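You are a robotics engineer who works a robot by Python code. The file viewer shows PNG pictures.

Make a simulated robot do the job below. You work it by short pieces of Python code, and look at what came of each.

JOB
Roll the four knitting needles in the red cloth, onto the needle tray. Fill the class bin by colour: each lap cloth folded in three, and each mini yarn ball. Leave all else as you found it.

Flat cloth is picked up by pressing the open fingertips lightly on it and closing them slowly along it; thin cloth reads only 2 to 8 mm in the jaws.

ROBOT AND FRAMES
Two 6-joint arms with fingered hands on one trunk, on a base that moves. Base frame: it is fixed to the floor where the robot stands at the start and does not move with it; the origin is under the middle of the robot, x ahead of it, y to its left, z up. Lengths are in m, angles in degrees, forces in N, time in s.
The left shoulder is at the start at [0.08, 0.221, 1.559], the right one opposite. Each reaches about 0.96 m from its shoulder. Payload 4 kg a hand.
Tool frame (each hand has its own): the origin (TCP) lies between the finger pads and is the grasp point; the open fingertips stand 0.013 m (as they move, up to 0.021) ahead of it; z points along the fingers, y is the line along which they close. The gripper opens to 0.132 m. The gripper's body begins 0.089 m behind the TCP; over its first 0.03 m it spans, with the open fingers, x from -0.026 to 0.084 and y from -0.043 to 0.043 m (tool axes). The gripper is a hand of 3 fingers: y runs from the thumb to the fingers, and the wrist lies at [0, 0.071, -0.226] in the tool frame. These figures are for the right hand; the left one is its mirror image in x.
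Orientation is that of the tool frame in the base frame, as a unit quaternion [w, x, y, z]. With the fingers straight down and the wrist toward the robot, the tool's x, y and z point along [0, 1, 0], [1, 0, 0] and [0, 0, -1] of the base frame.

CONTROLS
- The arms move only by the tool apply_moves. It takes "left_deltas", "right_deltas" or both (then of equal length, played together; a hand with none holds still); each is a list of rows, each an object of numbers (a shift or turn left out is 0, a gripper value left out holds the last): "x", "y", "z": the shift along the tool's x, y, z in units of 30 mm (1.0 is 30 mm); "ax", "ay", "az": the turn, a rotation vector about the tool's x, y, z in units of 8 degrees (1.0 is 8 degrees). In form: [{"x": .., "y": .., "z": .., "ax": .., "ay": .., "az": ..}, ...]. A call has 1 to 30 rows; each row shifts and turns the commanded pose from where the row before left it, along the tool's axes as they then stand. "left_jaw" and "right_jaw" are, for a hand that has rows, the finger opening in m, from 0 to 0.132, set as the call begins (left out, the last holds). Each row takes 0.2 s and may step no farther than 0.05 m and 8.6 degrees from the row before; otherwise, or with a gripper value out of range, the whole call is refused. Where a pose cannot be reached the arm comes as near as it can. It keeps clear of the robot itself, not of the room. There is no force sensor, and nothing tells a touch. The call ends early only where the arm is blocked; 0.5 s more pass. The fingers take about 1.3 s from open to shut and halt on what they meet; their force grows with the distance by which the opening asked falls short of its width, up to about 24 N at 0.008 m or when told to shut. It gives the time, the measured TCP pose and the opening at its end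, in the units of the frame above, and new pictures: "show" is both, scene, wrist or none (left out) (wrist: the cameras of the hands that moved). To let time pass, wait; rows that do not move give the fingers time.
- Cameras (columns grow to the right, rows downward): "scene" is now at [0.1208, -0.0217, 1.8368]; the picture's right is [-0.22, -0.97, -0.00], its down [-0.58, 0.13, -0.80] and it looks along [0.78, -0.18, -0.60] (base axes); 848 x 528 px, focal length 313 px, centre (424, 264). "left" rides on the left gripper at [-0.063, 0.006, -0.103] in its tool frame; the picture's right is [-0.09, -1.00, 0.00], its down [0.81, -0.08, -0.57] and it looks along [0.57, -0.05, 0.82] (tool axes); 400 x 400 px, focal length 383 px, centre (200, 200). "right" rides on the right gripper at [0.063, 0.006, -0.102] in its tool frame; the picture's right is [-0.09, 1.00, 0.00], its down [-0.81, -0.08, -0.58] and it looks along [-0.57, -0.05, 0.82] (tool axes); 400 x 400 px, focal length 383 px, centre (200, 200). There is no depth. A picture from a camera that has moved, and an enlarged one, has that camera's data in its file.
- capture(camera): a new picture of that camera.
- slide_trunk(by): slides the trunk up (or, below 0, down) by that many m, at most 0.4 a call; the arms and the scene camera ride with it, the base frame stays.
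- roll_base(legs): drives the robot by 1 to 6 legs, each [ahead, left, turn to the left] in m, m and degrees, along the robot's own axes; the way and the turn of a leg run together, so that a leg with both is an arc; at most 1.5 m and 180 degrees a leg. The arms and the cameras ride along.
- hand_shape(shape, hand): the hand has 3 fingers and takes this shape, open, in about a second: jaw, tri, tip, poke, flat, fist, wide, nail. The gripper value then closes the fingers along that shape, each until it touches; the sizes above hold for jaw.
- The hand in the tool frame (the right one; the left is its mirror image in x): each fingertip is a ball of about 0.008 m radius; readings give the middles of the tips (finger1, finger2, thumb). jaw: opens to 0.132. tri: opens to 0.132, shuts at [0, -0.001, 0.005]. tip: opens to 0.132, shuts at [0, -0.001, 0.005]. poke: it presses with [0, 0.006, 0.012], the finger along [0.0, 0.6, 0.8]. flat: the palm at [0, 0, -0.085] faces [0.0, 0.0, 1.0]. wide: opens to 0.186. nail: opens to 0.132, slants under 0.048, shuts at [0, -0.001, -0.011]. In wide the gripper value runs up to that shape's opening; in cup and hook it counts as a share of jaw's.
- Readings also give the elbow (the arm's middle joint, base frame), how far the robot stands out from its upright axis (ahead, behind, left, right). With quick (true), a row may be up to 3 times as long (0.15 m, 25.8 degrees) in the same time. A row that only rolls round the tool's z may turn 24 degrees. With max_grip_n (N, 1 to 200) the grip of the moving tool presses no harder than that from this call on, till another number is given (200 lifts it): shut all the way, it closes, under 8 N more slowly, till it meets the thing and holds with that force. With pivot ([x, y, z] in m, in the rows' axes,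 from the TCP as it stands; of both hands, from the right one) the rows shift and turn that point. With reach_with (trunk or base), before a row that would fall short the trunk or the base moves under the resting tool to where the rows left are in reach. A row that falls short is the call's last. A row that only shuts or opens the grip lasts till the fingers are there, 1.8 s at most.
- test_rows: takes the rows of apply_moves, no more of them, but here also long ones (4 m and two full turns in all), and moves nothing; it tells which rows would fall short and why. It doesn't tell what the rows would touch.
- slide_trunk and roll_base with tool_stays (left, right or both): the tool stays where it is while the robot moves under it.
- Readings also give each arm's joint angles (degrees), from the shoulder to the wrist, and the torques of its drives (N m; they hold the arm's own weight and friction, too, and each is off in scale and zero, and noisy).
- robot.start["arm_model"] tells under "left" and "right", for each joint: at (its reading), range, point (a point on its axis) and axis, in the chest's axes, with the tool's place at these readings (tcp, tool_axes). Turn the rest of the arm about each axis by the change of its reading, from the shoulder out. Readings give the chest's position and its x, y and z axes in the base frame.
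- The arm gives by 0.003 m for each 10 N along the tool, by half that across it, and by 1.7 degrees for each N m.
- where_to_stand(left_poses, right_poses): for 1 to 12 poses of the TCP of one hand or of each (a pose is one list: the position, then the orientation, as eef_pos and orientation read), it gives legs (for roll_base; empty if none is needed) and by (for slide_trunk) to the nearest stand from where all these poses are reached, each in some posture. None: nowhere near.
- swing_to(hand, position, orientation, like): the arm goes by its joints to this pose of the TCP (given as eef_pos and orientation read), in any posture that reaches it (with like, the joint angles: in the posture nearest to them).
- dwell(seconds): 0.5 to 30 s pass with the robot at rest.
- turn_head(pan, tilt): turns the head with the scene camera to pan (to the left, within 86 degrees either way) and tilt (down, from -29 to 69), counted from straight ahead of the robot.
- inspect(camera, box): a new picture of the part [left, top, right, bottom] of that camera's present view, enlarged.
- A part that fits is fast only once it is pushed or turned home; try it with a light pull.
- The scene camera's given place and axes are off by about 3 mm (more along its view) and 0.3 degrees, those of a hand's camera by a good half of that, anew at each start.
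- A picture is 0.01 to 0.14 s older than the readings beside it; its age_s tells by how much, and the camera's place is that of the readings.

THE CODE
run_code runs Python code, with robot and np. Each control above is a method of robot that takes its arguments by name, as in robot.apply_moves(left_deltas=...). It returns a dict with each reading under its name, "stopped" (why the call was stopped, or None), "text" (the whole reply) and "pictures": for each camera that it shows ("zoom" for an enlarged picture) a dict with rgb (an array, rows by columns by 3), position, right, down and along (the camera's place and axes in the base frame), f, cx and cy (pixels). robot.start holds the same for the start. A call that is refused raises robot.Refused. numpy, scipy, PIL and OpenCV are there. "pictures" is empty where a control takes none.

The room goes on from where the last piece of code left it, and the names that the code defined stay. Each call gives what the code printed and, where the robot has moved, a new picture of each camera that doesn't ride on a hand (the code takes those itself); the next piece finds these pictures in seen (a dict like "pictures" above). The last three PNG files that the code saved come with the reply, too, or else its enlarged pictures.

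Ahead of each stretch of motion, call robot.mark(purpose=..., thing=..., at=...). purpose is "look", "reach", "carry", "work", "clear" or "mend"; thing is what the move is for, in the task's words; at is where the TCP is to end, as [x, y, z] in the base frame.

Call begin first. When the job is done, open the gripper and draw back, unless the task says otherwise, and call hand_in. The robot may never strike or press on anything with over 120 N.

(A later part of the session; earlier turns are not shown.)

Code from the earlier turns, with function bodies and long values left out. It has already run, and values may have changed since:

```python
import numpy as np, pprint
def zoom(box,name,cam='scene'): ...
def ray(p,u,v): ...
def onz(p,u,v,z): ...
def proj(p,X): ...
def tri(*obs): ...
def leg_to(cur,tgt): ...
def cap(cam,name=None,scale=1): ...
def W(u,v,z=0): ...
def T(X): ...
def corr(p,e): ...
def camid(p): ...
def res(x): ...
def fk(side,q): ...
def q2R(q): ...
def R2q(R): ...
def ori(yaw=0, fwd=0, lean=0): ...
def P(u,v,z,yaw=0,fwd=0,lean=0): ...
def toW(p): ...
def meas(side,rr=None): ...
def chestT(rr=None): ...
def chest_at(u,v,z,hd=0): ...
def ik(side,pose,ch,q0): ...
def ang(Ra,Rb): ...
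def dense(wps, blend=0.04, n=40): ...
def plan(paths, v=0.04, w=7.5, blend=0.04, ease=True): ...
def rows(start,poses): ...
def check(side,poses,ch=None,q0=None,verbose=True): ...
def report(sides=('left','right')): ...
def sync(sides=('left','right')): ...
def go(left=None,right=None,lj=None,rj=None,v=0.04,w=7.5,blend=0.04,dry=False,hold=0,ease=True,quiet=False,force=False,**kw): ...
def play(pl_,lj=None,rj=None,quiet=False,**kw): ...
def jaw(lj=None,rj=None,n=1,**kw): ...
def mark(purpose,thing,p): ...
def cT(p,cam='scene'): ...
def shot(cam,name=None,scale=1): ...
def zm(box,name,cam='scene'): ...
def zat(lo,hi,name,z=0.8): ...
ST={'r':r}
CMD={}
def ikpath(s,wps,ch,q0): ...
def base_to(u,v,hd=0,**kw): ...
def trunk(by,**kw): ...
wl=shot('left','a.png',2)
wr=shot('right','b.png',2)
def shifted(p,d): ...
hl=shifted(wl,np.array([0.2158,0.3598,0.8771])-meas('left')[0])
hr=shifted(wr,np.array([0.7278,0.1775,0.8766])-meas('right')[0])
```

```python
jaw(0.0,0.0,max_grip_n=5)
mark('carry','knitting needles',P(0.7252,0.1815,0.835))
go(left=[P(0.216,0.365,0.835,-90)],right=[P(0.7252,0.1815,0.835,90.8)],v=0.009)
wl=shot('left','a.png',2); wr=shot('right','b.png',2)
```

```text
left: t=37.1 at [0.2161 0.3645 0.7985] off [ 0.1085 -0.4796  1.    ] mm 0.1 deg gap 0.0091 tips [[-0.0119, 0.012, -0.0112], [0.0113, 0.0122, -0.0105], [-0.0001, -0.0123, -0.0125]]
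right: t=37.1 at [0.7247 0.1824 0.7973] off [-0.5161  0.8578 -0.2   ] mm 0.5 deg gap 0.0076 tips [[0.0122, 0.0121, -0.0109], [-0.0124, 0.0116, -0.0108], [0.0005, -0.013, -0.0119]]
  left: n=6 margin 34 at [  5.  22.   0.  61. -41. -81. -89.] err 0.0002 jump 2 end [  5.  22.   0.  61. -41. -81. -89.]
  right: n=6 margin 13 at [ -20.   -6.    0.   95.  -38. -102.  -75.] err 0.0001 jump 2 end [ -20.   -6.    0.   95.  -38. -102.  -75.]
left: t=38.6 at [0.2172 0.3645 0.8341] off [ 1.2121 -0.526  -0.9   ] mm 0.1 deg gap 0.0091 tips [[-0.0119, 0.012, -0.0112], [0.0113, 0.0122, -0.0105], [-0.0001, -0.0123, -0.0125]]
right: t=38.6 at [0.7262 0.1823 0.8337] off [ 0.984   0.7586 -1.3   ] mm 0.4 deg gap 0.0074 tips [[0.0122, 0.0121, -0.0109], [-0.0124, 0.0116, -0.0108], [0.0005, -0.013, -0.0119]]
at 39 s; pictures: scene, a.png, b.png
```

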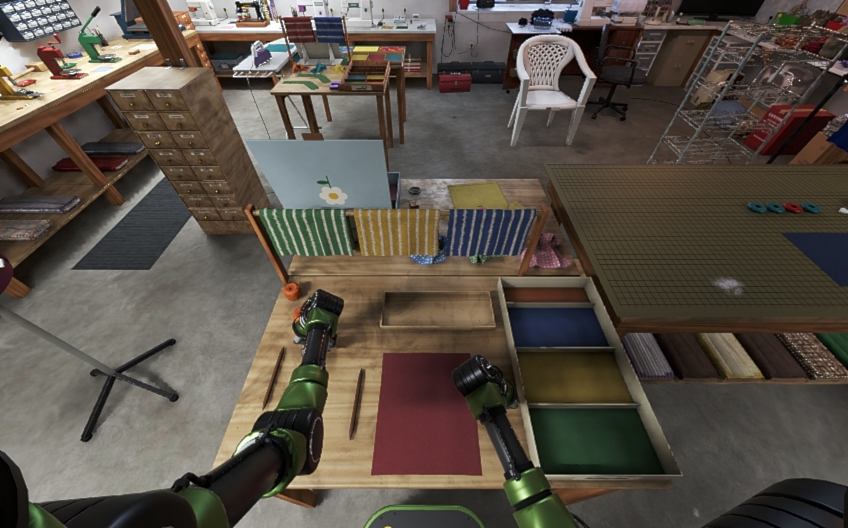

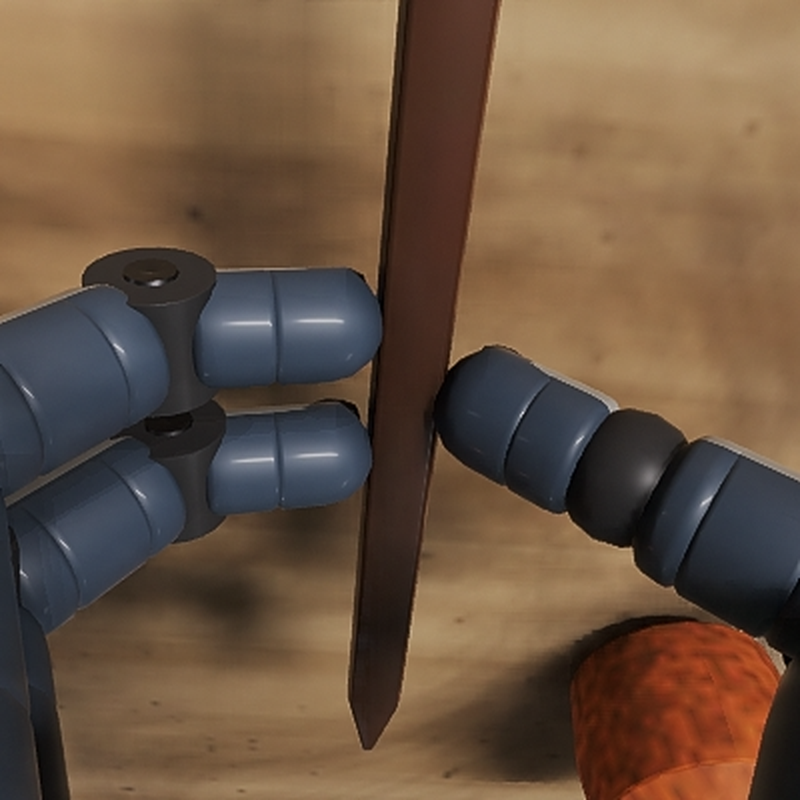

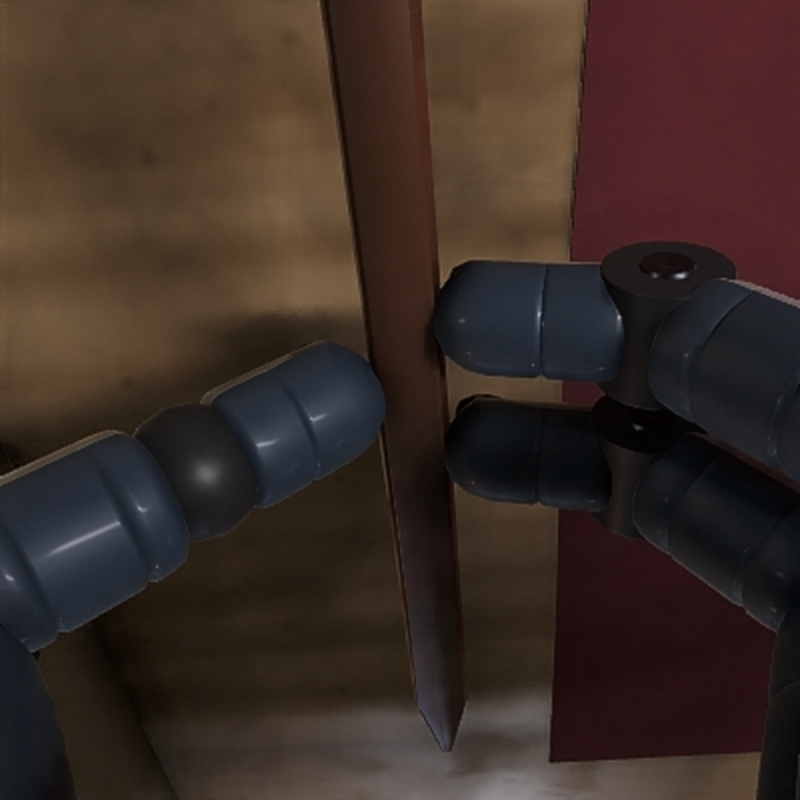

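```python
UC=0.555; VA=0.290
mark('carry','knitting needle',P(UC,VA,0.801))
go(right=[P(0.64,0.24,0.85,135),P(UC,VA,0.835,180),P(UC,VA,0.8015,180)],v=[0.04,0.04,0.012],blend=0.03)
wr=shot('right','b.png',2)
mark('clear','knitting needle',P(UC,VA,0.8015))
jaw(rj=0.022)
wr2=shot('right','c.png',2)
```

```text
right: n=16 margin 15 at [ -21.   -6.    0.   95.  -39. -100.  -77.] err 0.0002 jump 7 end [ -31.    7.    0.   75.  -26.  -49. -138.]
right: t=42.3 at [0.5567 0.2924 0.803 ] off [1.6679 2.4461 1.5   ] mm 0.3 deg gap 0.0074 tips [[0.0122, 0.0121, -0.0109], [-0.0124, 0.0116, -0.0108], [0.0005, -0.013, -0.0119]]
right: t=43.4 at [0.5571 0.2923 0.8029] off [2.0512 2.2941 1.4   ] mm 0.3 deg gap 0.0201 tips [[0.0124, 0.0181, -0.0105], [-0.0122, 0.0187, -0.0099], [0.0005, -0.0199, -0.0105]]
at 43 s; pictures: scene, b.png, c.png
```

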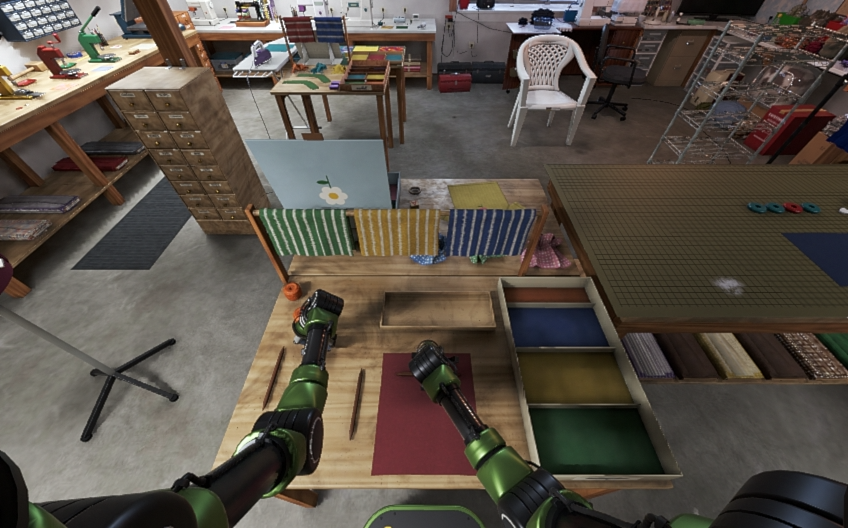

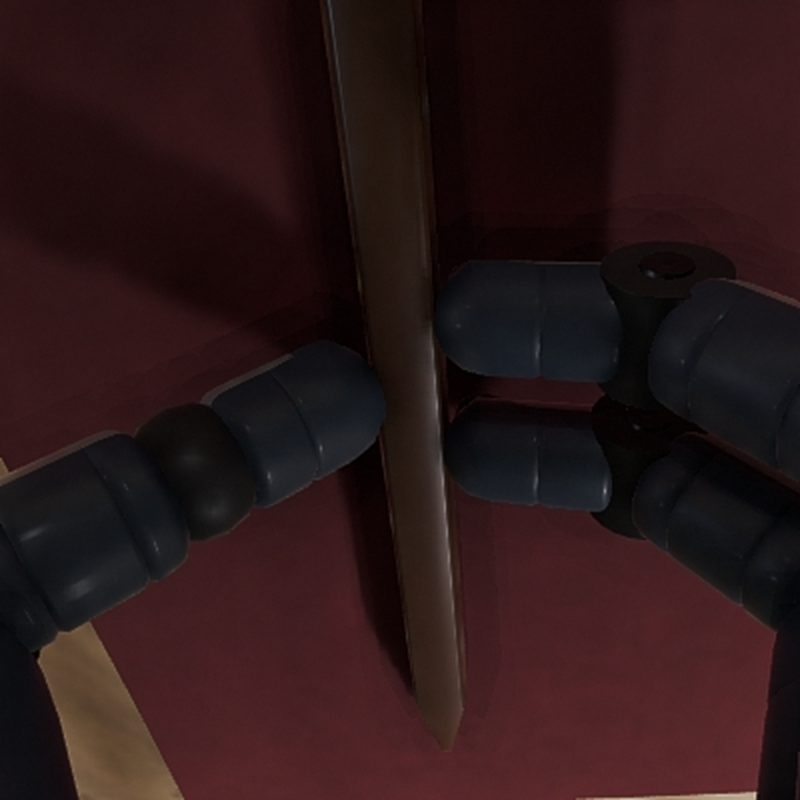

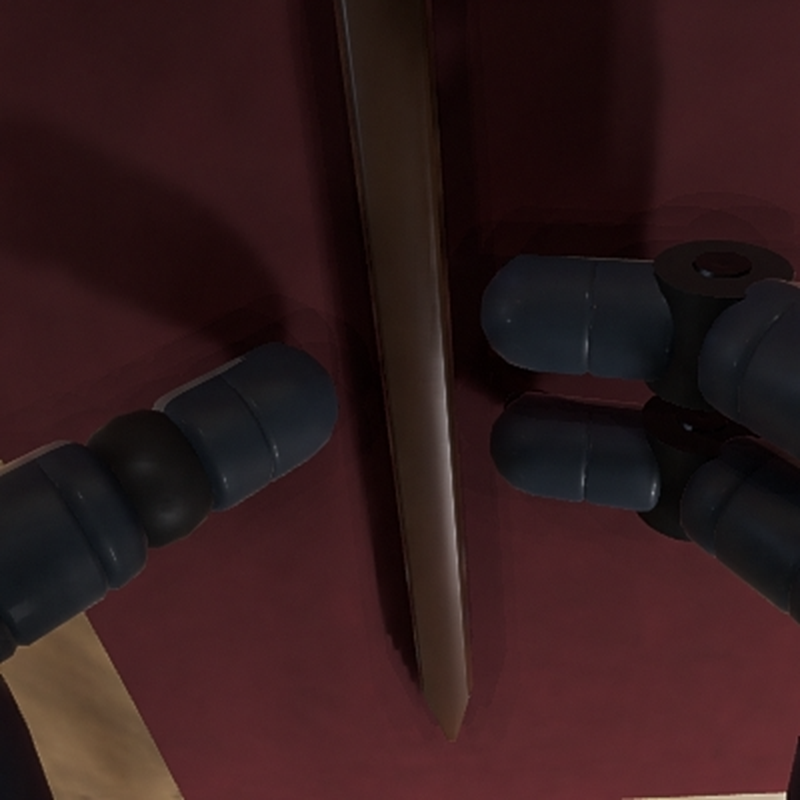

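```python
def hull(p,a,b,z): return onz(p,a/2,b/2,z)
print(hull(wr2,388,0,0.8135),hull(wr2,451,741,0.808))
sync()
mark('carry','knitting needle',P(UC,0.278,0.8135))
go(left=[P(0.25,0.352,0.85,-100),P(0.42,0.305,0.86,-148),P(UC,0.278,0.835,-180)],
   right=[P(0.562,0.292,0.845,180),P(0.73,0.335,0.875,180),P(0.74,0.337,0.875,180)],blend=0.03)
wl=shot('left','a.png',2)
```

```text
[0.6078 0.29   0.8135] [0.4601 0.2919 0.808 ]
  left: n=14 margin 33 at [ -33.    6.    0.   83.  -25.  -56. -139.] err 0.0000 jump 7 end [ -33.    6.    0.   83.  -25.  -56. -139.]
  right: n=14 margin -3 at [  -4.    4.    0.   91.   -3.  -55. -175.] err 0.0000 jump 6 end [  -4.    4.    0.   91.   -3.  -55. -175.]
Traceback (most recent call last):
  File "code29", line 6, in <module>
    go(left=[P(0.25,0.352,0.85,-100),P(0.42,0.305,0.86,-148),P(UC,0.278,0.835,-180)],
    ~~^^^^^^^^^^^^^^^^^^^^^^^^^^^^^^^^^^^^^^^^^^^^^^^^^^^^^^^^^^^^^^^^^^^^^^^^^^^^^^^
RuntimeError: path not reachable
at 43 s; pictures: none, as the robot has not moved
```

```python
go(left=[P(0.25,0.352,0.85,-100),P(0.42,0.305,0.86,-148),P(UC,0.278,0.83,-180)],
   right=[P(0.562,0.292,0.845,180),P(0.73,0.335,0.875,168),P(0.74,0.337,0.875,167)],blend=0.03)
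wl=shot('left','a.png',2)
```

```text
left: n=14 margin 34 at [ -33.    6.    0.   82.  -25.  -55. -138.] err 0.0000 jump 7 end [ -33.    6.    0.   82.  -25.  -55. -138.]
  right: n=14 margin 15 at [  -6.    4.    0.   91.  -15.  -58. -157.] err 0.0000 jump 6 end [  -6.    4.    0.   91.  -15.  -58. -157.]
left: t=46.8 at [0.5541 0.2779 0.8302] off [-0.8842 -0.1445  0.2   ] mm 0.3 deg gap 0.0001 tips [[-0.0114, 0.0043, -0.0107], [0.0124, 0.0035, -0.0119], [-0.0002, -0.0069, -0.0133]]
right: t=46.8 at [0.7394 0.3373 0.8736] off [-0.5984  0.2722 -1.4   ] mm 0.3 deg gap 0.0201 tips [[0.0126, 0.0189, -0.0098], [-0.0122, 0.0187, -0.0099], [0.0005, -0.0199, -0.0105]]
at 47 s; pictures: scene, a.png
```

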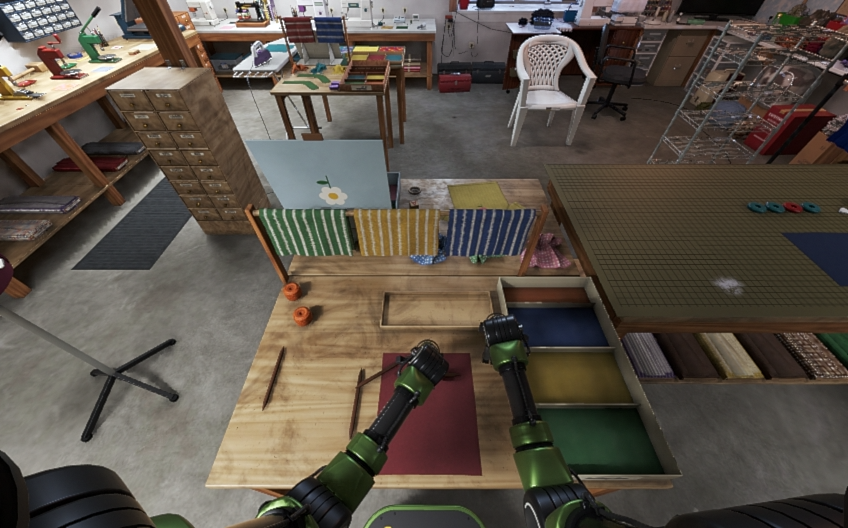

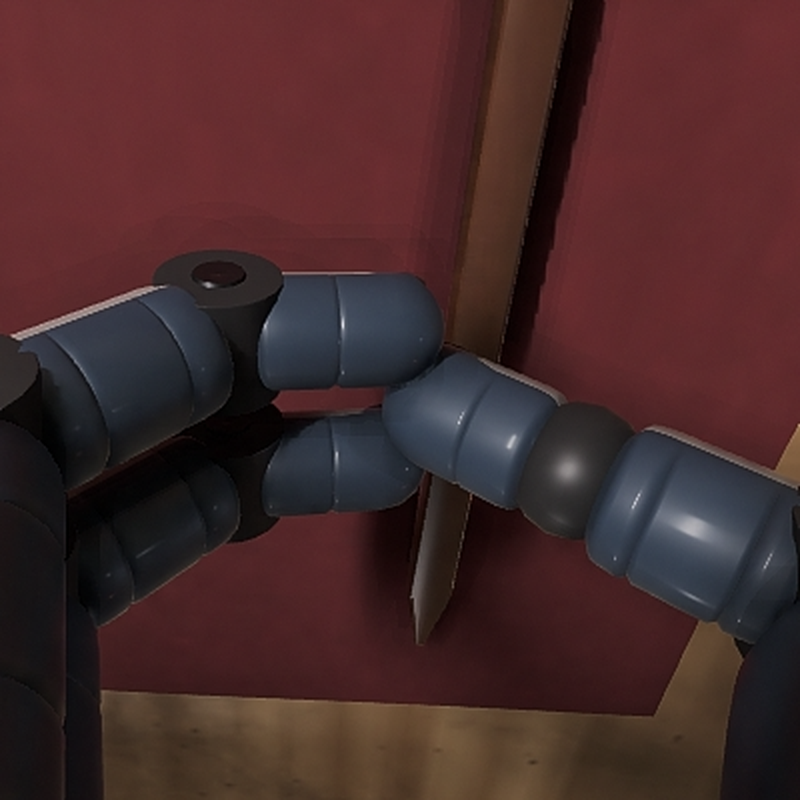

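```python
zh=zat((0.28,0.08),(0.62,0.42),'a.png')
wr=shot('right','b.png',2)
```

```text
at 49 s; pictures: a.png, b.png
```

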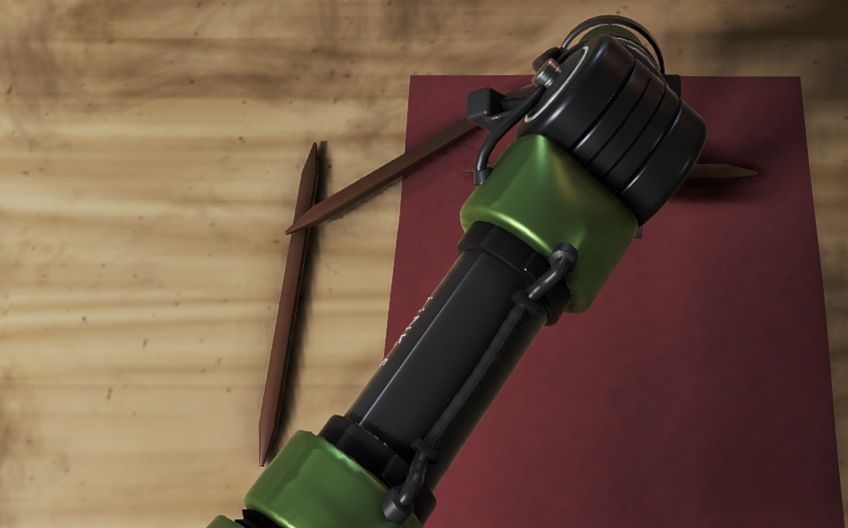

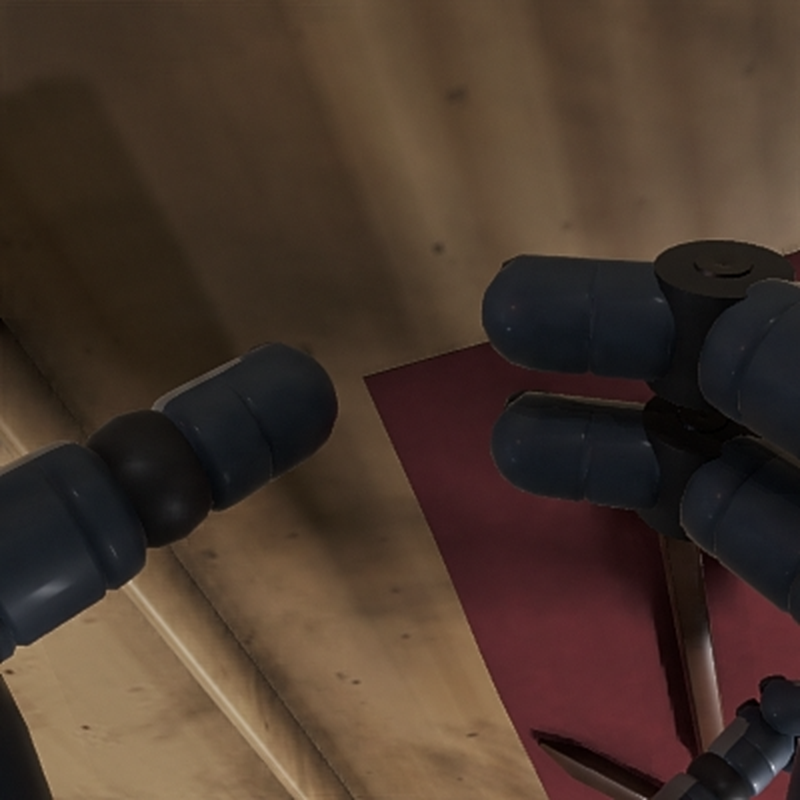

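```python
a=onz(zh,286,233,0.8155); b=hull(wr,533,734,0.807); print(a,b,np.linalg.norm(a-b))
print('n3',onz(zh,315,142,0.8063),onz(zh,261,466,0.8063),'A',onz(zh,757,173,0.808),onz(zh,463,171,0.808))
c=(a+b)/2; dyaw=np.degrees(np.arctan2(*(b-a)[[1,0]])); print(c,dyaw)
sync()
mark('mend','slipped knitting needle',P(c[0],c[1],0.865))
go(left=[P(0.53,0.283,0.855,-175),P(c[0],c[1],0.865,-180+dyaw)])
ST['r']=robot.hand_shape(shape='jaw',hand='left')
wl=shot('left','a.png',2)
```

```text
[0.3448 0.2439 0.8155] [0.5192 0.3559 0.807 ] 0.20741862900529318
n3 [0.3532 0.31   0.8063] [0.3492 0.1096 0.8063] A [0.6571 0.2893 0.808 ] [0.4571 0.2894 0.808 ]
[0.432  0.2999 0.8113] 32.72350047598236
  left: n=6 margin 33 at [ -31.    5.    0.   84.  -25.  -58. -139.] err 0.0002 jump 5 end [ -20.    4.    0.   89.  -33.  -70. -122.]
left: t=50.9 at [0.4317 0.3007 0.8671] off [-0.3191  0.7231  2.1   ] mm 0.5 deg gap 0.0001 tips [[-0.0114, 0.0043, -0.0107], [0.0124, 0.0035, -0.0119], [-0.0002, -0.0069, -0.0133]]
at 52 s; pictures: scene, a.png
```

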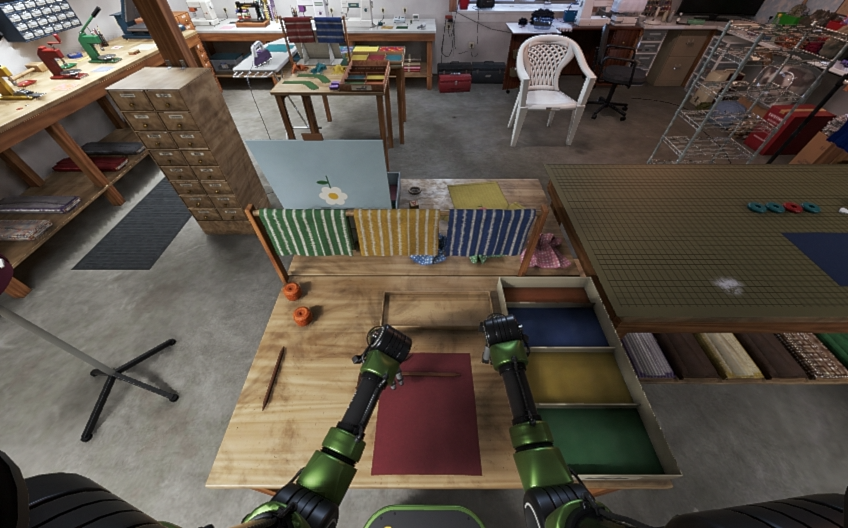

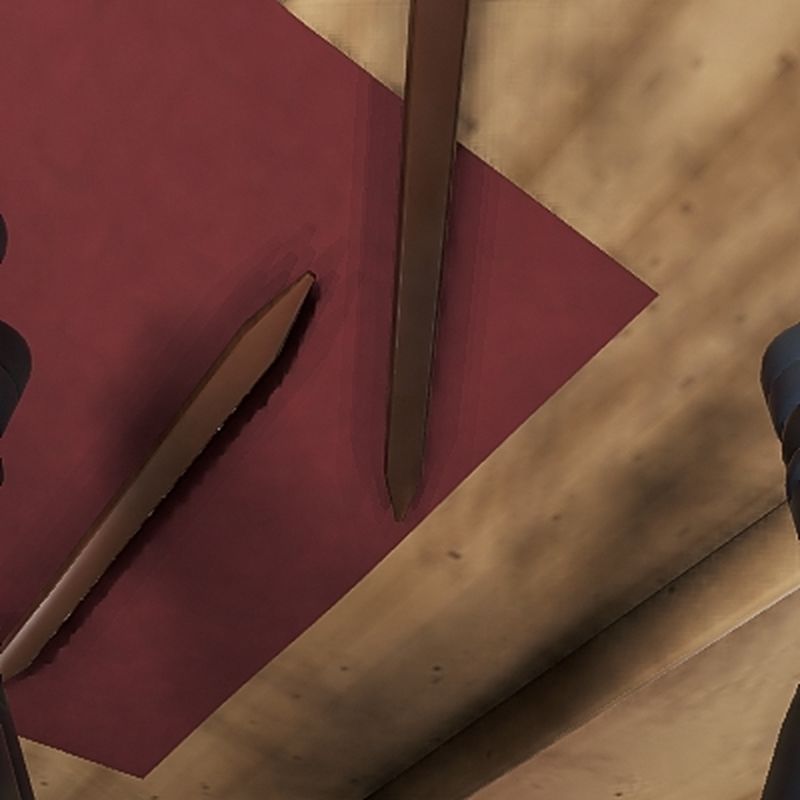

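```python
t=hull(wl,402,519,0.8075); e=hull(wl,439,0,0.8175); d=(t-e)[:2]; d/=np.linalg.norm(d); dyaw=np.degrees(np.arctan2(d[1],d[0]))
g=t[:2]-0.107*d; print(t,e,dyaw,g,'A tip',hull(wl,312,273,0.808),'cloth',hull(wl,659,295,0.803),hull(wl,143,779,0.803))
sync(['left'])
mark('mend','slipped knitting needle',P(g[0],g[1],0.818))
go(left=[P(g[0],g[1],0.84,-180+dyaw)],lj=0.021,v=0.01,hold=3)
wl=shot('left','a.png',2)
```

```text
[0.5057 0.3575 0.8075] [0.3941 0.2794 0.8175] 34.98763307004963 [0.4181 0.2962] A tip [0.4562 0.293  0.808 ] cloth [0.4121 0.3638 0.803 ] [0.6899 0.366  0.803 ]
  left: n=8 margin 45 at [ -20.    4.    0.   89.  -33.  -70. -122.] err 0.0001 jump 2 end [ -19.    3.    0.   86.  -34.  -67. -119.]
left: t=54.1 at [0.4192 0.2956 0.8387] off [ 1.0844 -0.6376 -1.3   ] mm 0.5 deg gap 0.0241 tips [[-0.0118, 0.0212, 0.0051], [0.0117, 0.0198, 0.0046], [-0.0003, -0.0194, 0.0041]]
at 54 s; pictures: scene, a.png
```

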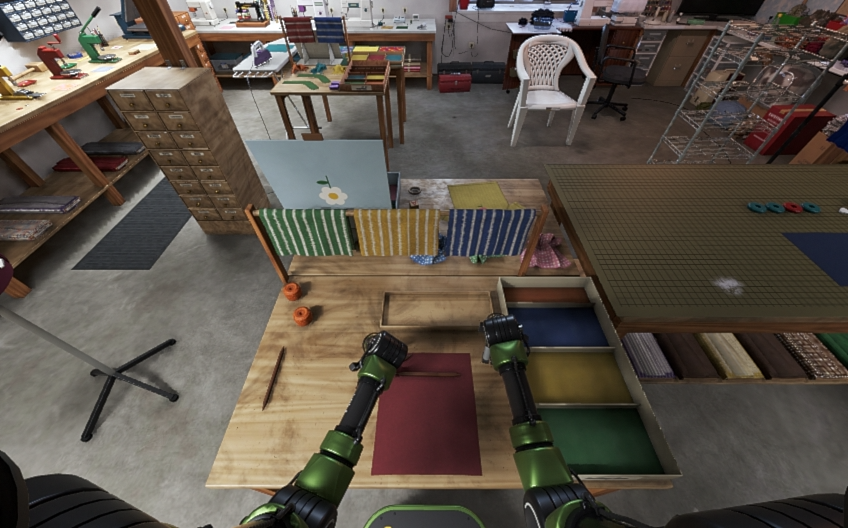

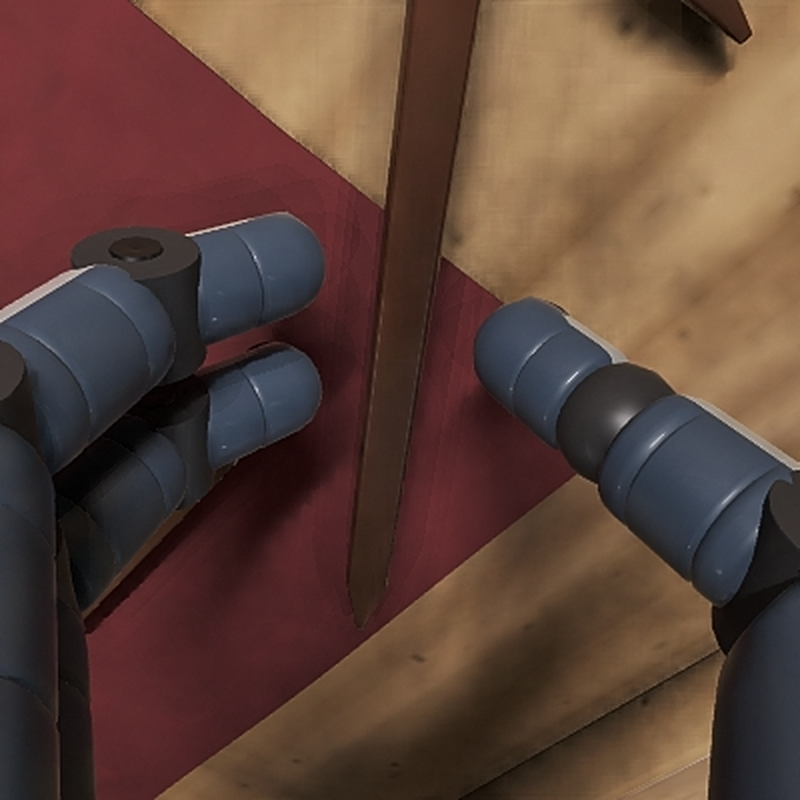

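```python
t=hull(wl,361,627,0.8075); e=hull(wl,443,0,0.8175); print(t,e)
d=(t-e)[:2]; d/=np.linalg.norm(d); dyaw=np.degrees(np.arctan2(d[1],d[0])); g=t[:2]-0.107*d; print(dyaw,g)
go(left=[P(g[0]-0.0005,g[1]+0.0005,0.8168,-180+dyaw)],v=0.01)
jaw(lj=0.0,max_grip_n=7)
mark('carry','knitting needle',P(g[0],g[1],0.845))
go(left=[P(g[0],g[1],0.845,-180+dyaw)],v=0.01)
wl=shot('left','a.png',2)
```

```text
[0.5063 0.3561 0.8075] [0.3793 0.2685 0.8175]
34.62071929775679 [0.4182 0.2954]
  left: n=4 margin 48 at [ -19.    4.    0.   85.  -34.  -67. -119.] err 0.0001 jump 2 end [ -19.    4.    0.   81.  -35.  -64. -117.]
left: t=55.4 at [0.4201 0.2941 0.8156] off [ 2.3445 -1.7342 -1.2   ] mm 0.4 deg gap 0.0228 tips [[-0.0121, 0.0188, 0.0055], [0.0116, 0.018, 0.0052], [-0.0003, -0.0194, 0.0041]]
left: t=56.7 at [0.4199 0.2937 0.8152] off [ 2.1925 -2.1174 -1.6   ] mm 0.4 deg gap 0.0081 tips [[-0.012, 0.0105, 0.0051], [0.0124, 0.0113, 0.0051], [0.0, -0.0131, 0.0038]]
  left: n=4 margin 47 at [ -19.    3.    0.   87.  -34.  -68. -120.] err 0.0002 jump 2 end [ -19.    3.    0.   87.  -34.  -68. -120.]
left: t=58.0 at [0.4191 0.2937 0.843 ] off [ 0.8863 -1.6107 -2.    ] mm 0.4 deg gap 0.0078 tips [[-0.0128, 0.01, 0.006], [0.0124, 0.0113, 0.0051], [0.0, -0.0131, 0.0038]]
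at 58 s; pictures: scene, a.png
```

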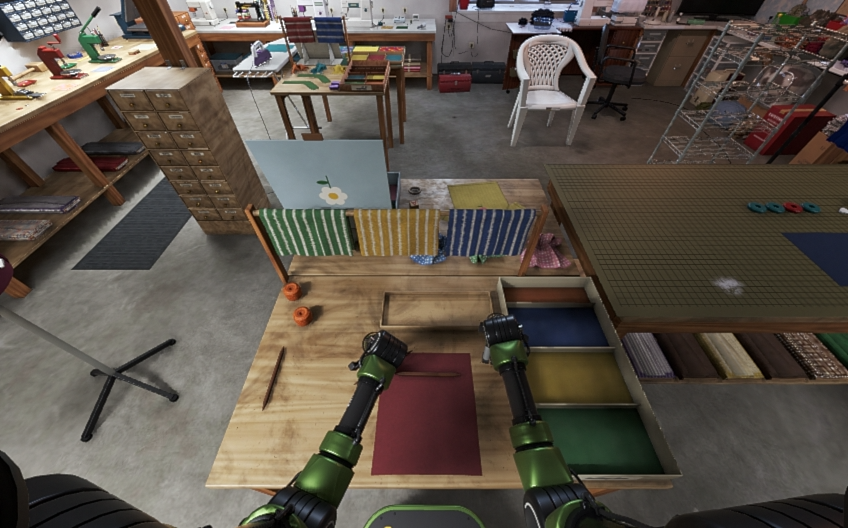

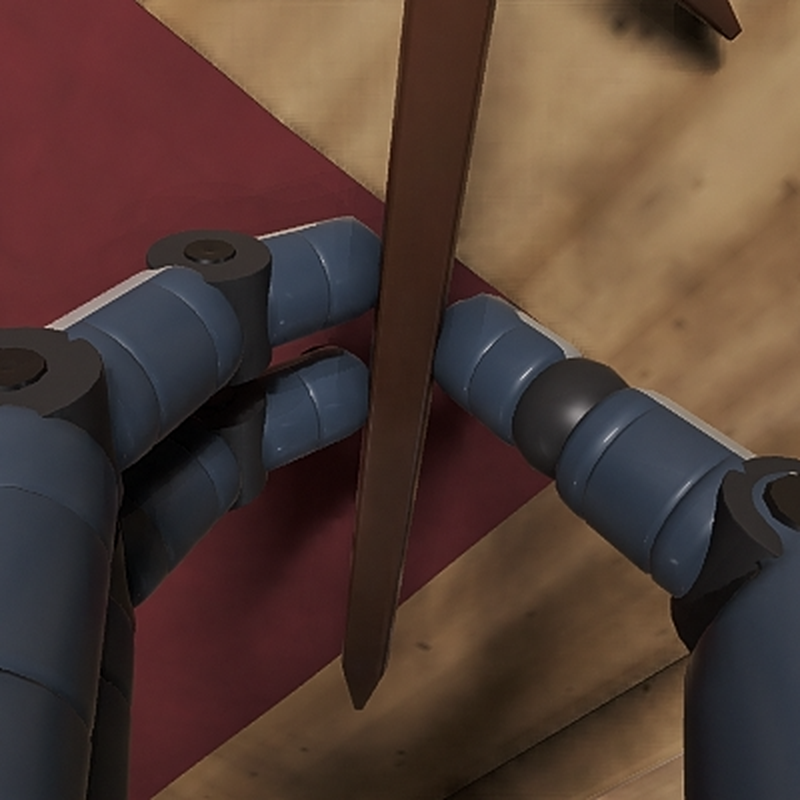

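```python
def intool(side,p,a,b,zt):
    m=meas(side); o,d=ray(p,a/2,b/2); o=m[1].T@(o-m[0]); d=m[1].T@d; return o+d*(zt-o[2])/d[2]
print(intool('left',wl,360,708,0.008),intool('left',wl,450,0,-0.003))
sync(['left'])
mark('carry','knitting needle',P(0.55,0.2775,0.8265))
go(left=[P(0.53,0.279,0.85,-175),P(0.55,0.2775,0.84,-180),P(0.55,0.2775,0.828,-180)],v=[0.035,0.03,0.01],w=6,blend=0.02)
wl=shot('left','a.png',2)
```

```text
[ 0.1085 -0.0011  0.008 ] [-0.0505 -0.0019 -0.003 ]
  left: n=9 margin 32 at [ -32.    5.    0.   84.  -24.  -57. -140.] err 0.0002 jump 4 end [ -32.    6.    0.   81.  -25.  -54. -139.]
left: t=60.8 at [0.5492 0.2778 0.8281] off [-0.8338  0.3097  0.1   ] mm 0.7 deg gap 0.0078 tips [[-0.0128, 0.01, 0.006], [0.0124, 0.0113, 0.0051], [0.0, -0.0131, 0.0038]]
at 61 s; pictures: scene, a.png
```

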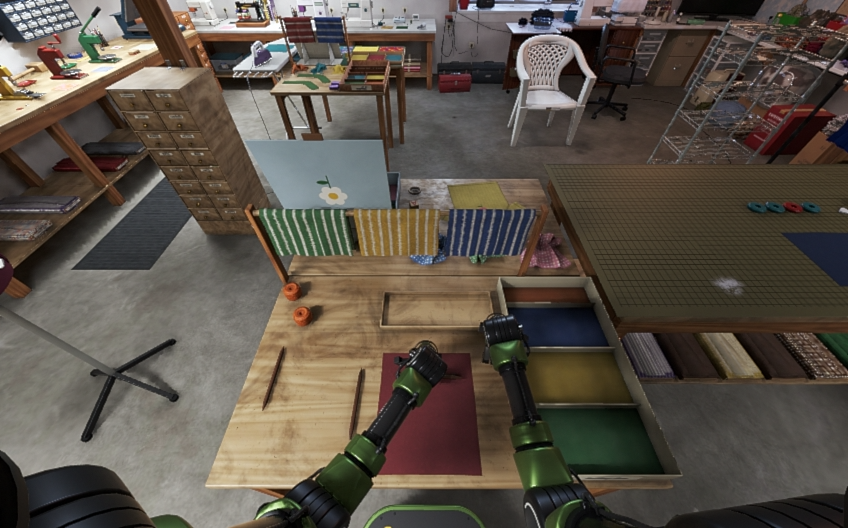

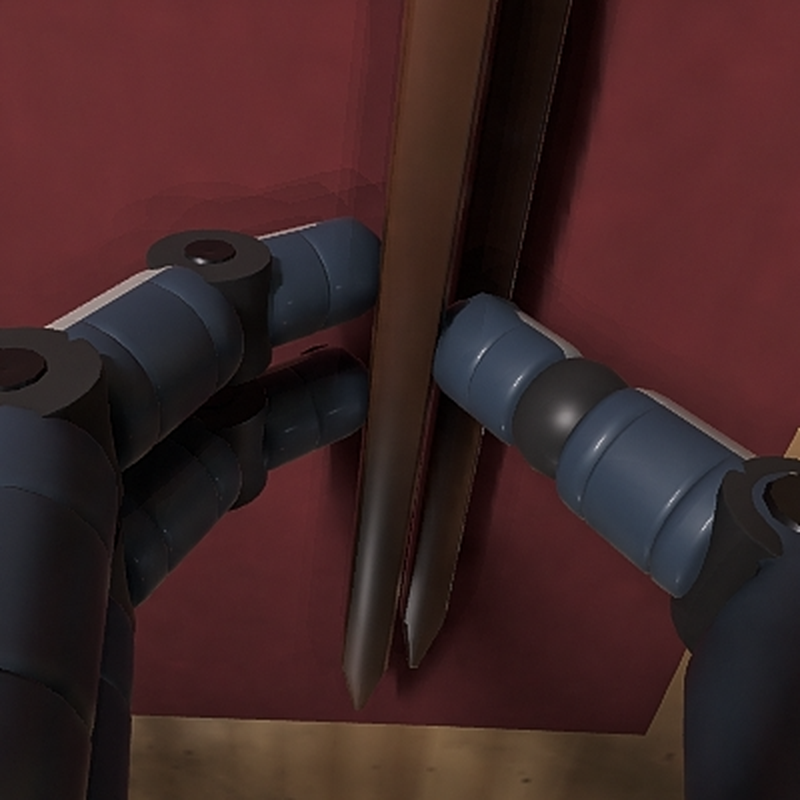

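```python
print('A',hull(wl,413,666,0.808),hull(wl,570,0,0.8135))
mark('clear','knitting needle',CMD['left'])
go(left=[P(0.55,0.2775,0.8265,-180)],v=0.01,lj=0.021,hold=2)
wl=shot('left','a.png',2)
```

```text
A [0.655  0.2912 0.808 ] [0.4996 0.2964 0.8135]
  left: n=3 margin 33 at [ -32.    6.    0.   81.  -25.  -54. -139.] err 0.0001 jump 2 end [ -32.    6.    0.   81.  -25.  -54. -139.]
left: t=62.0 at [0.5496 0.2781 0.8272] off [-0.3976  0.5541  0.7   ] mm 0.7 deg gap 0.0196 tips [[-0.0114, 0.0197, 0.0068], [0.0126, 0.018, 0.0052], [-0.0008, -0.0191, 0.0038]]
at 62 s; pictures: scene, a.png
```

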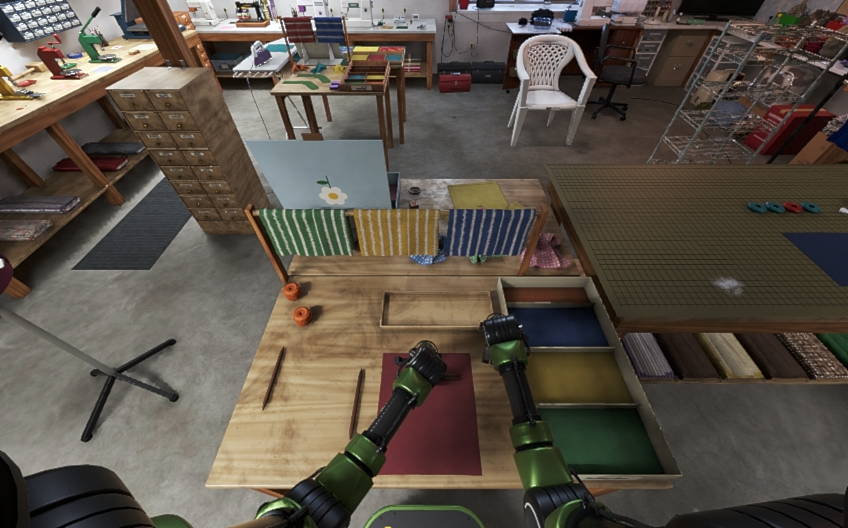

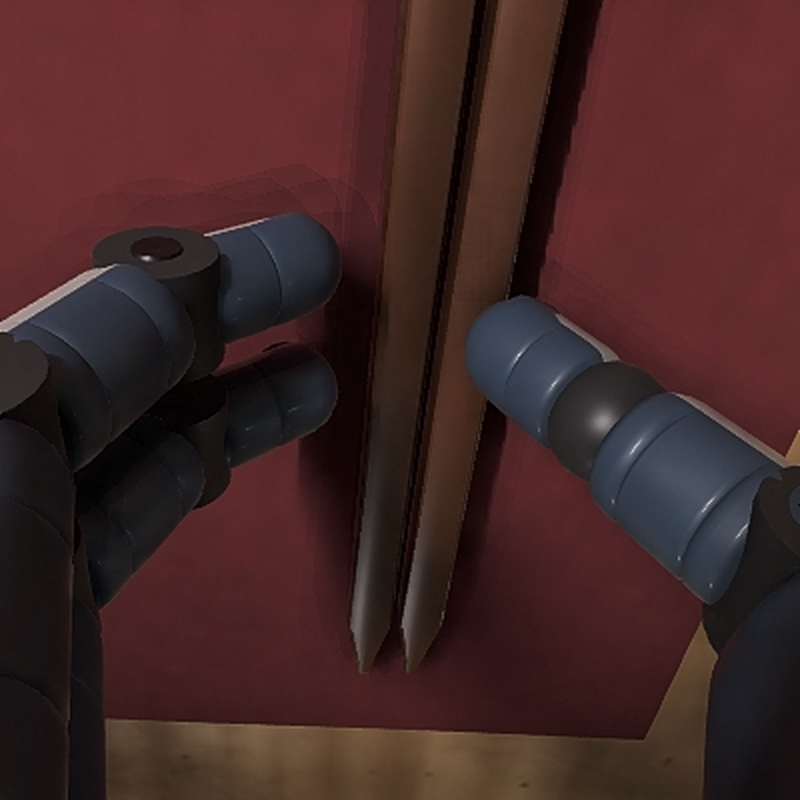

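```python
print('B',hull(wl,362,672,0.808),hull(wl,441,0,0.8135),'A',hull(wl,409,672,0.808),hull(wl,527,0,0.8135))
sync(['left'])
mark('reach','knitting needle',P(0.351,0.21,0.814))
go(left=[P(0.53,0.272,0.855,-174),P(0.37,0.216,0.858,-99),P(0.351,0.21,0.84,-91.1)],blend=0.03,lj=0.023)
wl=shot('left','a.png',2)
zh=zat((0.42,0.22),(0.7,0.38),'b.png')
```

```text
B [0.6591 0.2778 0.808 ] [0.5016 0.2782 0.8135] A [0.6581 0.2899 0.808 ] [0.5005 0.2899 0.8135]
  left: n=13 margin 16 at [-15.  -3.   0.  93. -39. -99. -80.] err 0.0000 jump 7 end [-15.  -3.   0.  93. -39. -99. -80.]
left: t=65.2 at [0.3508 0.2138 0.8393] off [-0.2439  3.7883 -0.7   ] mm 0.5 deg gap 0.0229 tips [[-0.0119, 0.0186, 0.0052], [0.0127, 0.018, 0.0055], [0.0005, -0.0205, 0.0039]]
at 65 s; pictures: scene, a.png, b.png
```

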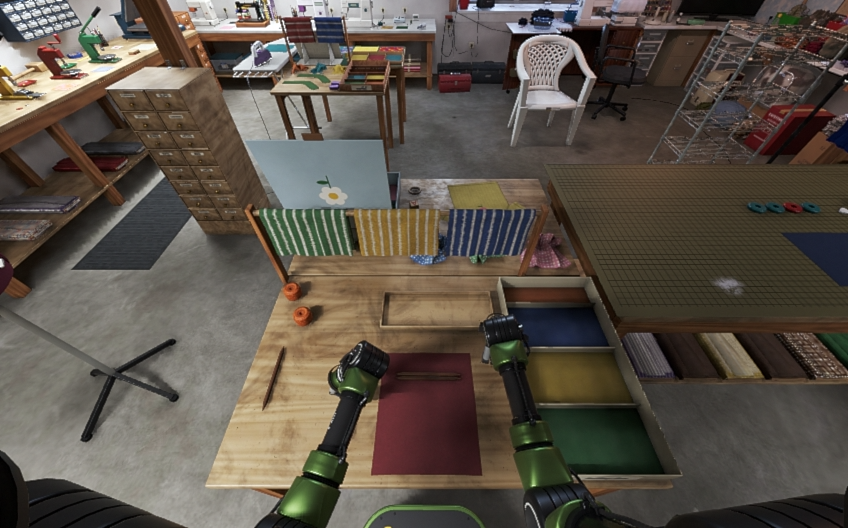

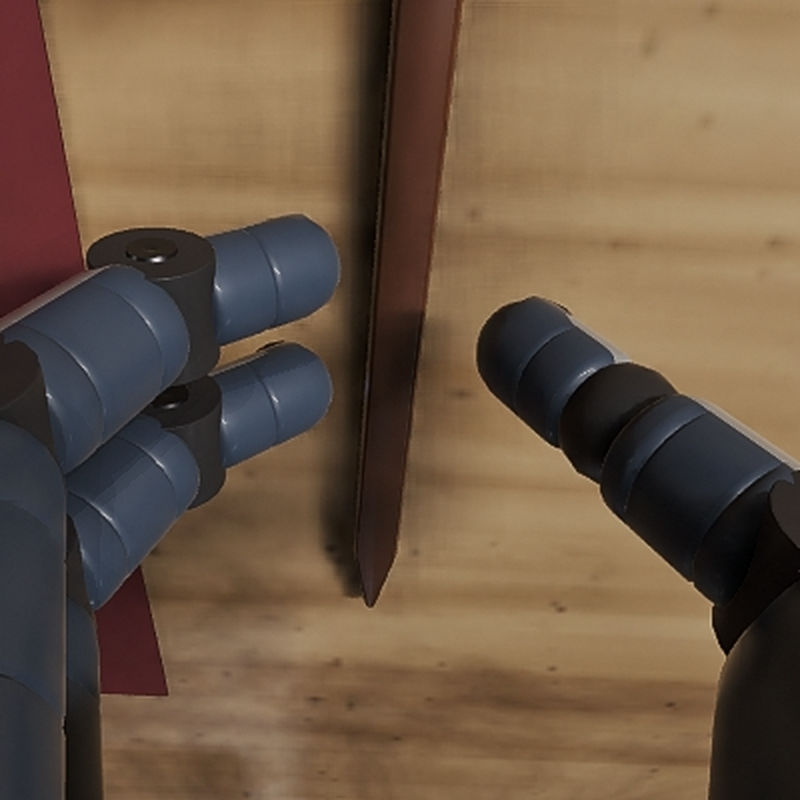

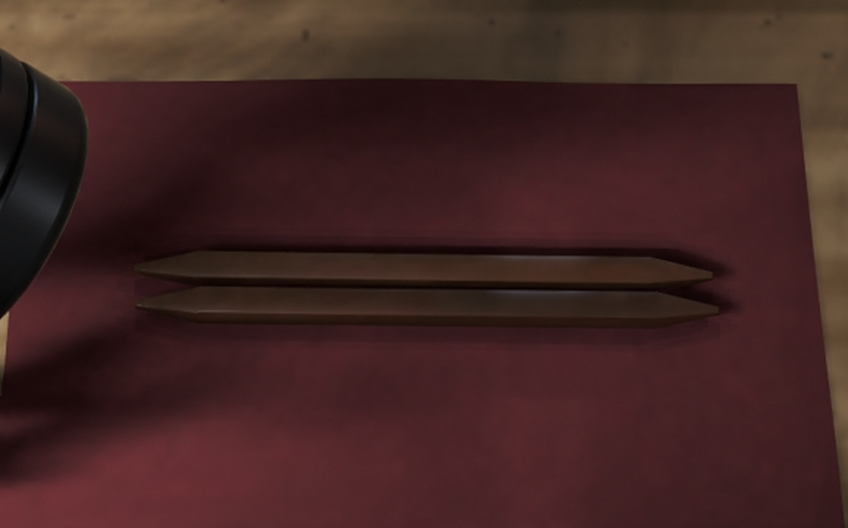

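```python
def needle_line(p,tip,edge,zt=0.8063,ze=0.8115):
    t=hull(p,*tip,zt); e=hull(p,*edge,ze); d=(t-e)[:2]; d/=np.linalg.norm(d); return t[:2]-0.1*d, np.degrees(np.arctan2(d[1],d[0]))
g,dy=needle_line(wl,(369,606),(428,0)); print(g,dy)
sync(['left'])
go(left=[P(g[0],g[1],0.8135,-180+dy)],v=0.01)
jaw(lj=0.0,max_grip_n=7)
mark('carry','knitting needle',P(0.558,0.289,0.828))
go(left=[P(g[0],g[1],0.845,-180+dy)],v=0.012)
wl=shot('left','a.png',2)
```

```text
[0.3488 0.2116] 88.98439305501013
  left: n=4 margin 17 at [-15.  -2.   0.  91. -39. -98. -80.] err 0.0001 jump 2 end [-14.  -2.   0.  87. -39. -95. -77.]
left: t=66.4 at [0.3481 0.2092 0.8143] off [-0.7244 -2.4353  0.8   ] mm 0.4 deg gap 0.0235 tips [[-0.0119, 0.0186, 0.0052], [0.0127, 0.018, 0.0055], [0.0005, -0.0205, 0.0039]]
left: t=67.2 at [0.3469 0.2098 0.8145] off [-1.96   -1.8669  1.    ] mm 0.5 deg gap 0.0067 tips [[-0.0123, 0.0108, 0.0061], [0.012, 0.0109, 0.0062], [0.0007, -0.0149, 0.0053]]
  left: n=4 margin 16 at [-15.  -3.   0.  94. -39. -99. -80.] err 0.0002 jump 2 end [-15.  -3.   0.  94. -39. -99. -80.]
left: t=68.6 at [0.3481 0.2094 0.8453] off [-0.797  -2.2239  0.3   ] mm 0.2 deg gap 0.0072 tips [[-0.0123, 0.0114, 0.0056], [0.0121, 0.0109, 0.0057], [-0.0001, -0.0136, 0.0045]]
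at 69 s; pictures: scene, a.png
```

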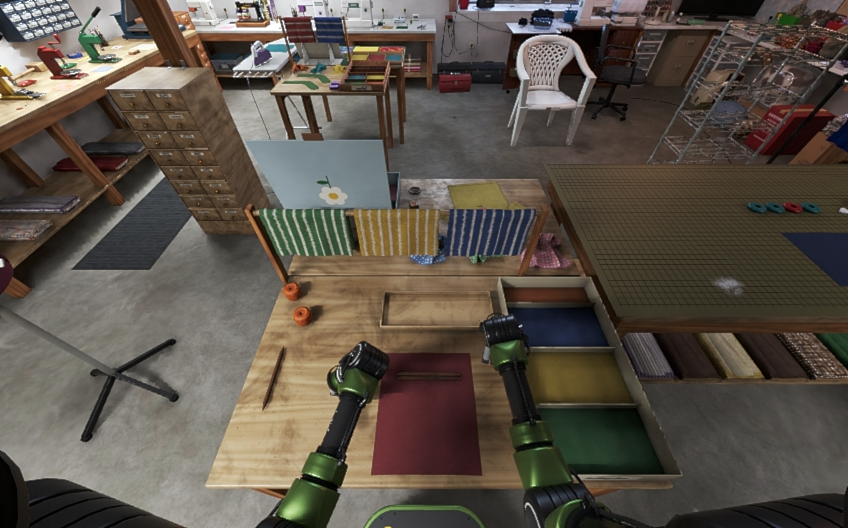

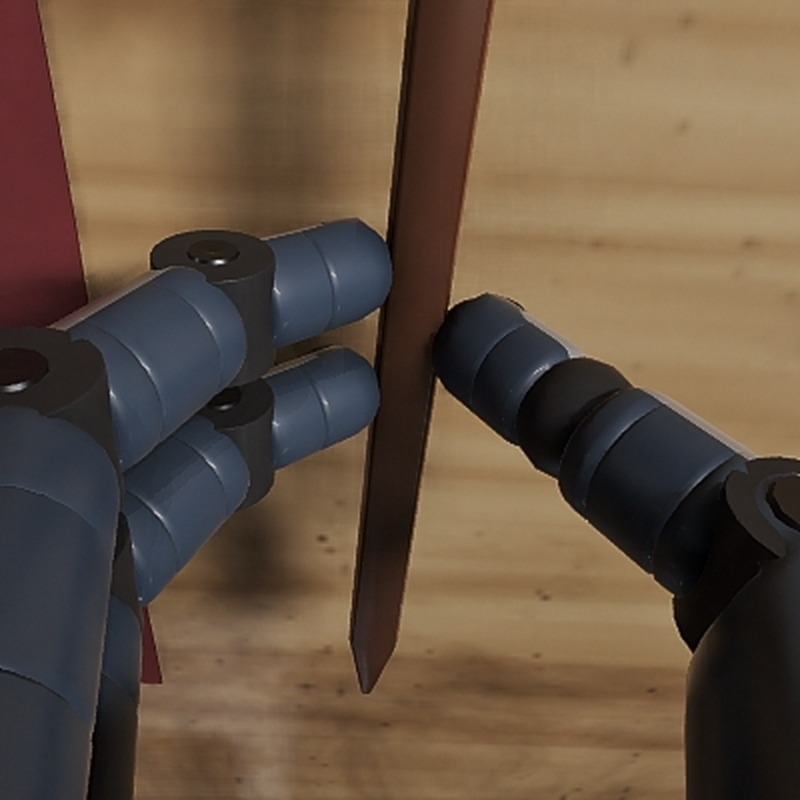

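```python
print(intool('left',wl,366,692,0.008),intool('left',wl,452,0,0.003))
sync(['left'])
go(left=[P(0.37,0.217,0.857,-100),P(0.54,0.283,0.857,-174),P(0.556,0.288,0.836,-180)],v=0.035,w=6.5,blend=0.03)
wl=shot('left','a.png',2)
```

```text
[ 0.1007 -0.0002  0.008 ] [-0.0491 -0.0011  0.003 ]
  left: n=15 margin 16 at [-16.  -3.   0.  95. -40. -99. -82.] err 0.0002 jump 6 end [ -33.    7.    0.   81.  -25.  -55. -139.]
left: t=72.1 at [0.5568 0.2881 0.8362] off [0.793  0.0913 0.2   ] mm 0.5 deg gap 0.0072 tips [[-0.0123, 0.0114, 0.0056], [0.0121, 0.0109, 0.0057], [-0.0001, -0.0136, 0.0045]]
at 72 s; pictures: scene, a.png
```

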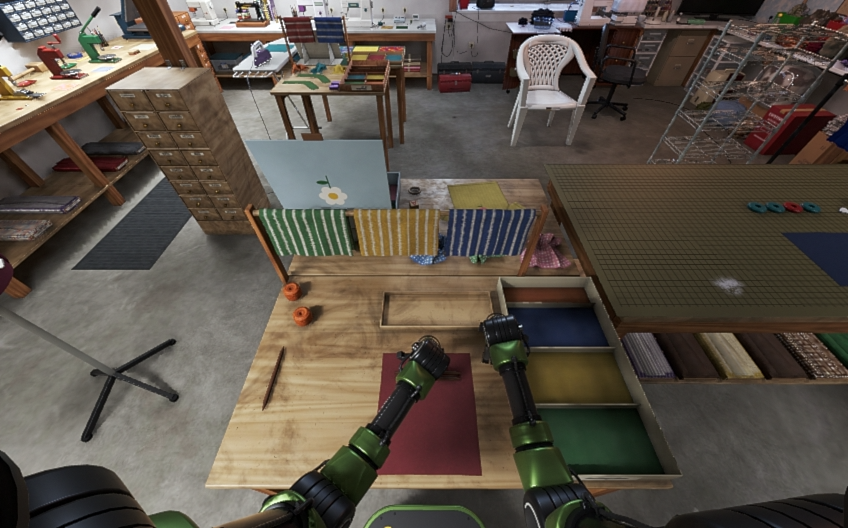

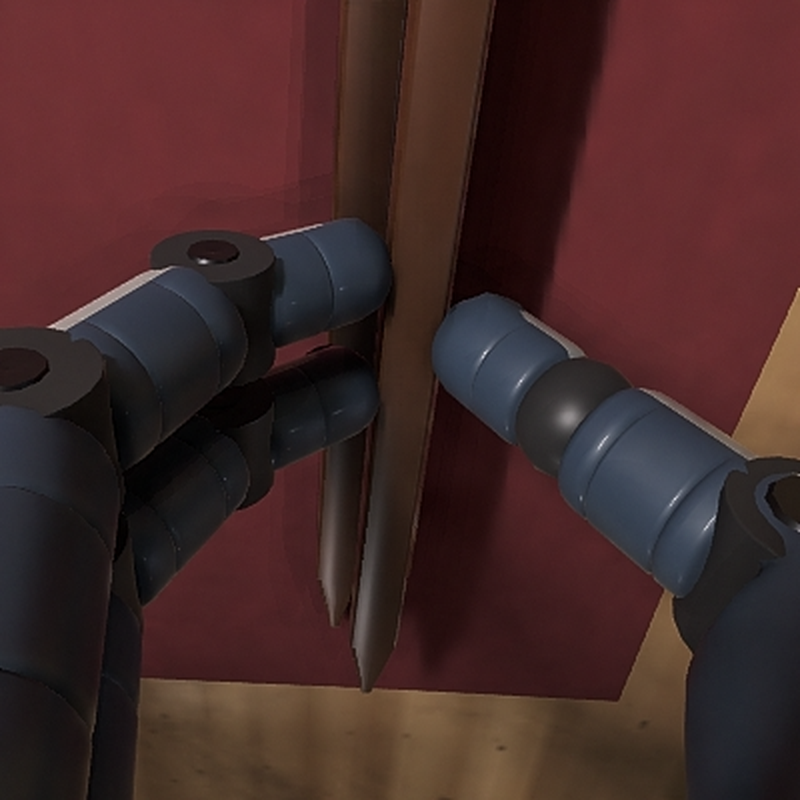

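```python
print('B',hull(wl,333,625,0.808),hull(wl,378,0,0.8135))
go(left=[P(0.557,0.2895,0.8275,-180)],v=0.006)
mark('clear','knitting needle',CMD['left'])
jaw(lj=0.023)
wl=shot('left','a.png',2)
```

```text
B [0.6577 0.2788 0.808 ] [0.511  0.28   0.8135]
  left: n=2 margin 33 at [ -32.    7.    0.   80.  -25.  -55. -139.] err 0.0001 jump 2 end [ -32.    7.    0.   79.  -25.  -54. -139.]
left: t=72.9 at [0.5563 0.2906 0.8287] off [-0.6825  1.076   1.2   ] mm 0.4 deg gap 0.0072 tips [[-0.0123, 0.0114, 0.0056], [0.0121, 0.0109, 0.0057], [-0.0001, -0.0136, 0.0045]]
left: t=74.1 at [0.5564 0.2904 0.8288] off [-0.6098  0.8645  1.3   ] mm 0.2 deg gap 0.0218 tips [[-0.012, 0.0197, 0.0068], [0.0122, 0.0181, 0.006], [0.0005, -0.0201, 0.0035]]
at 74 s; pictures: scene, a.png
```

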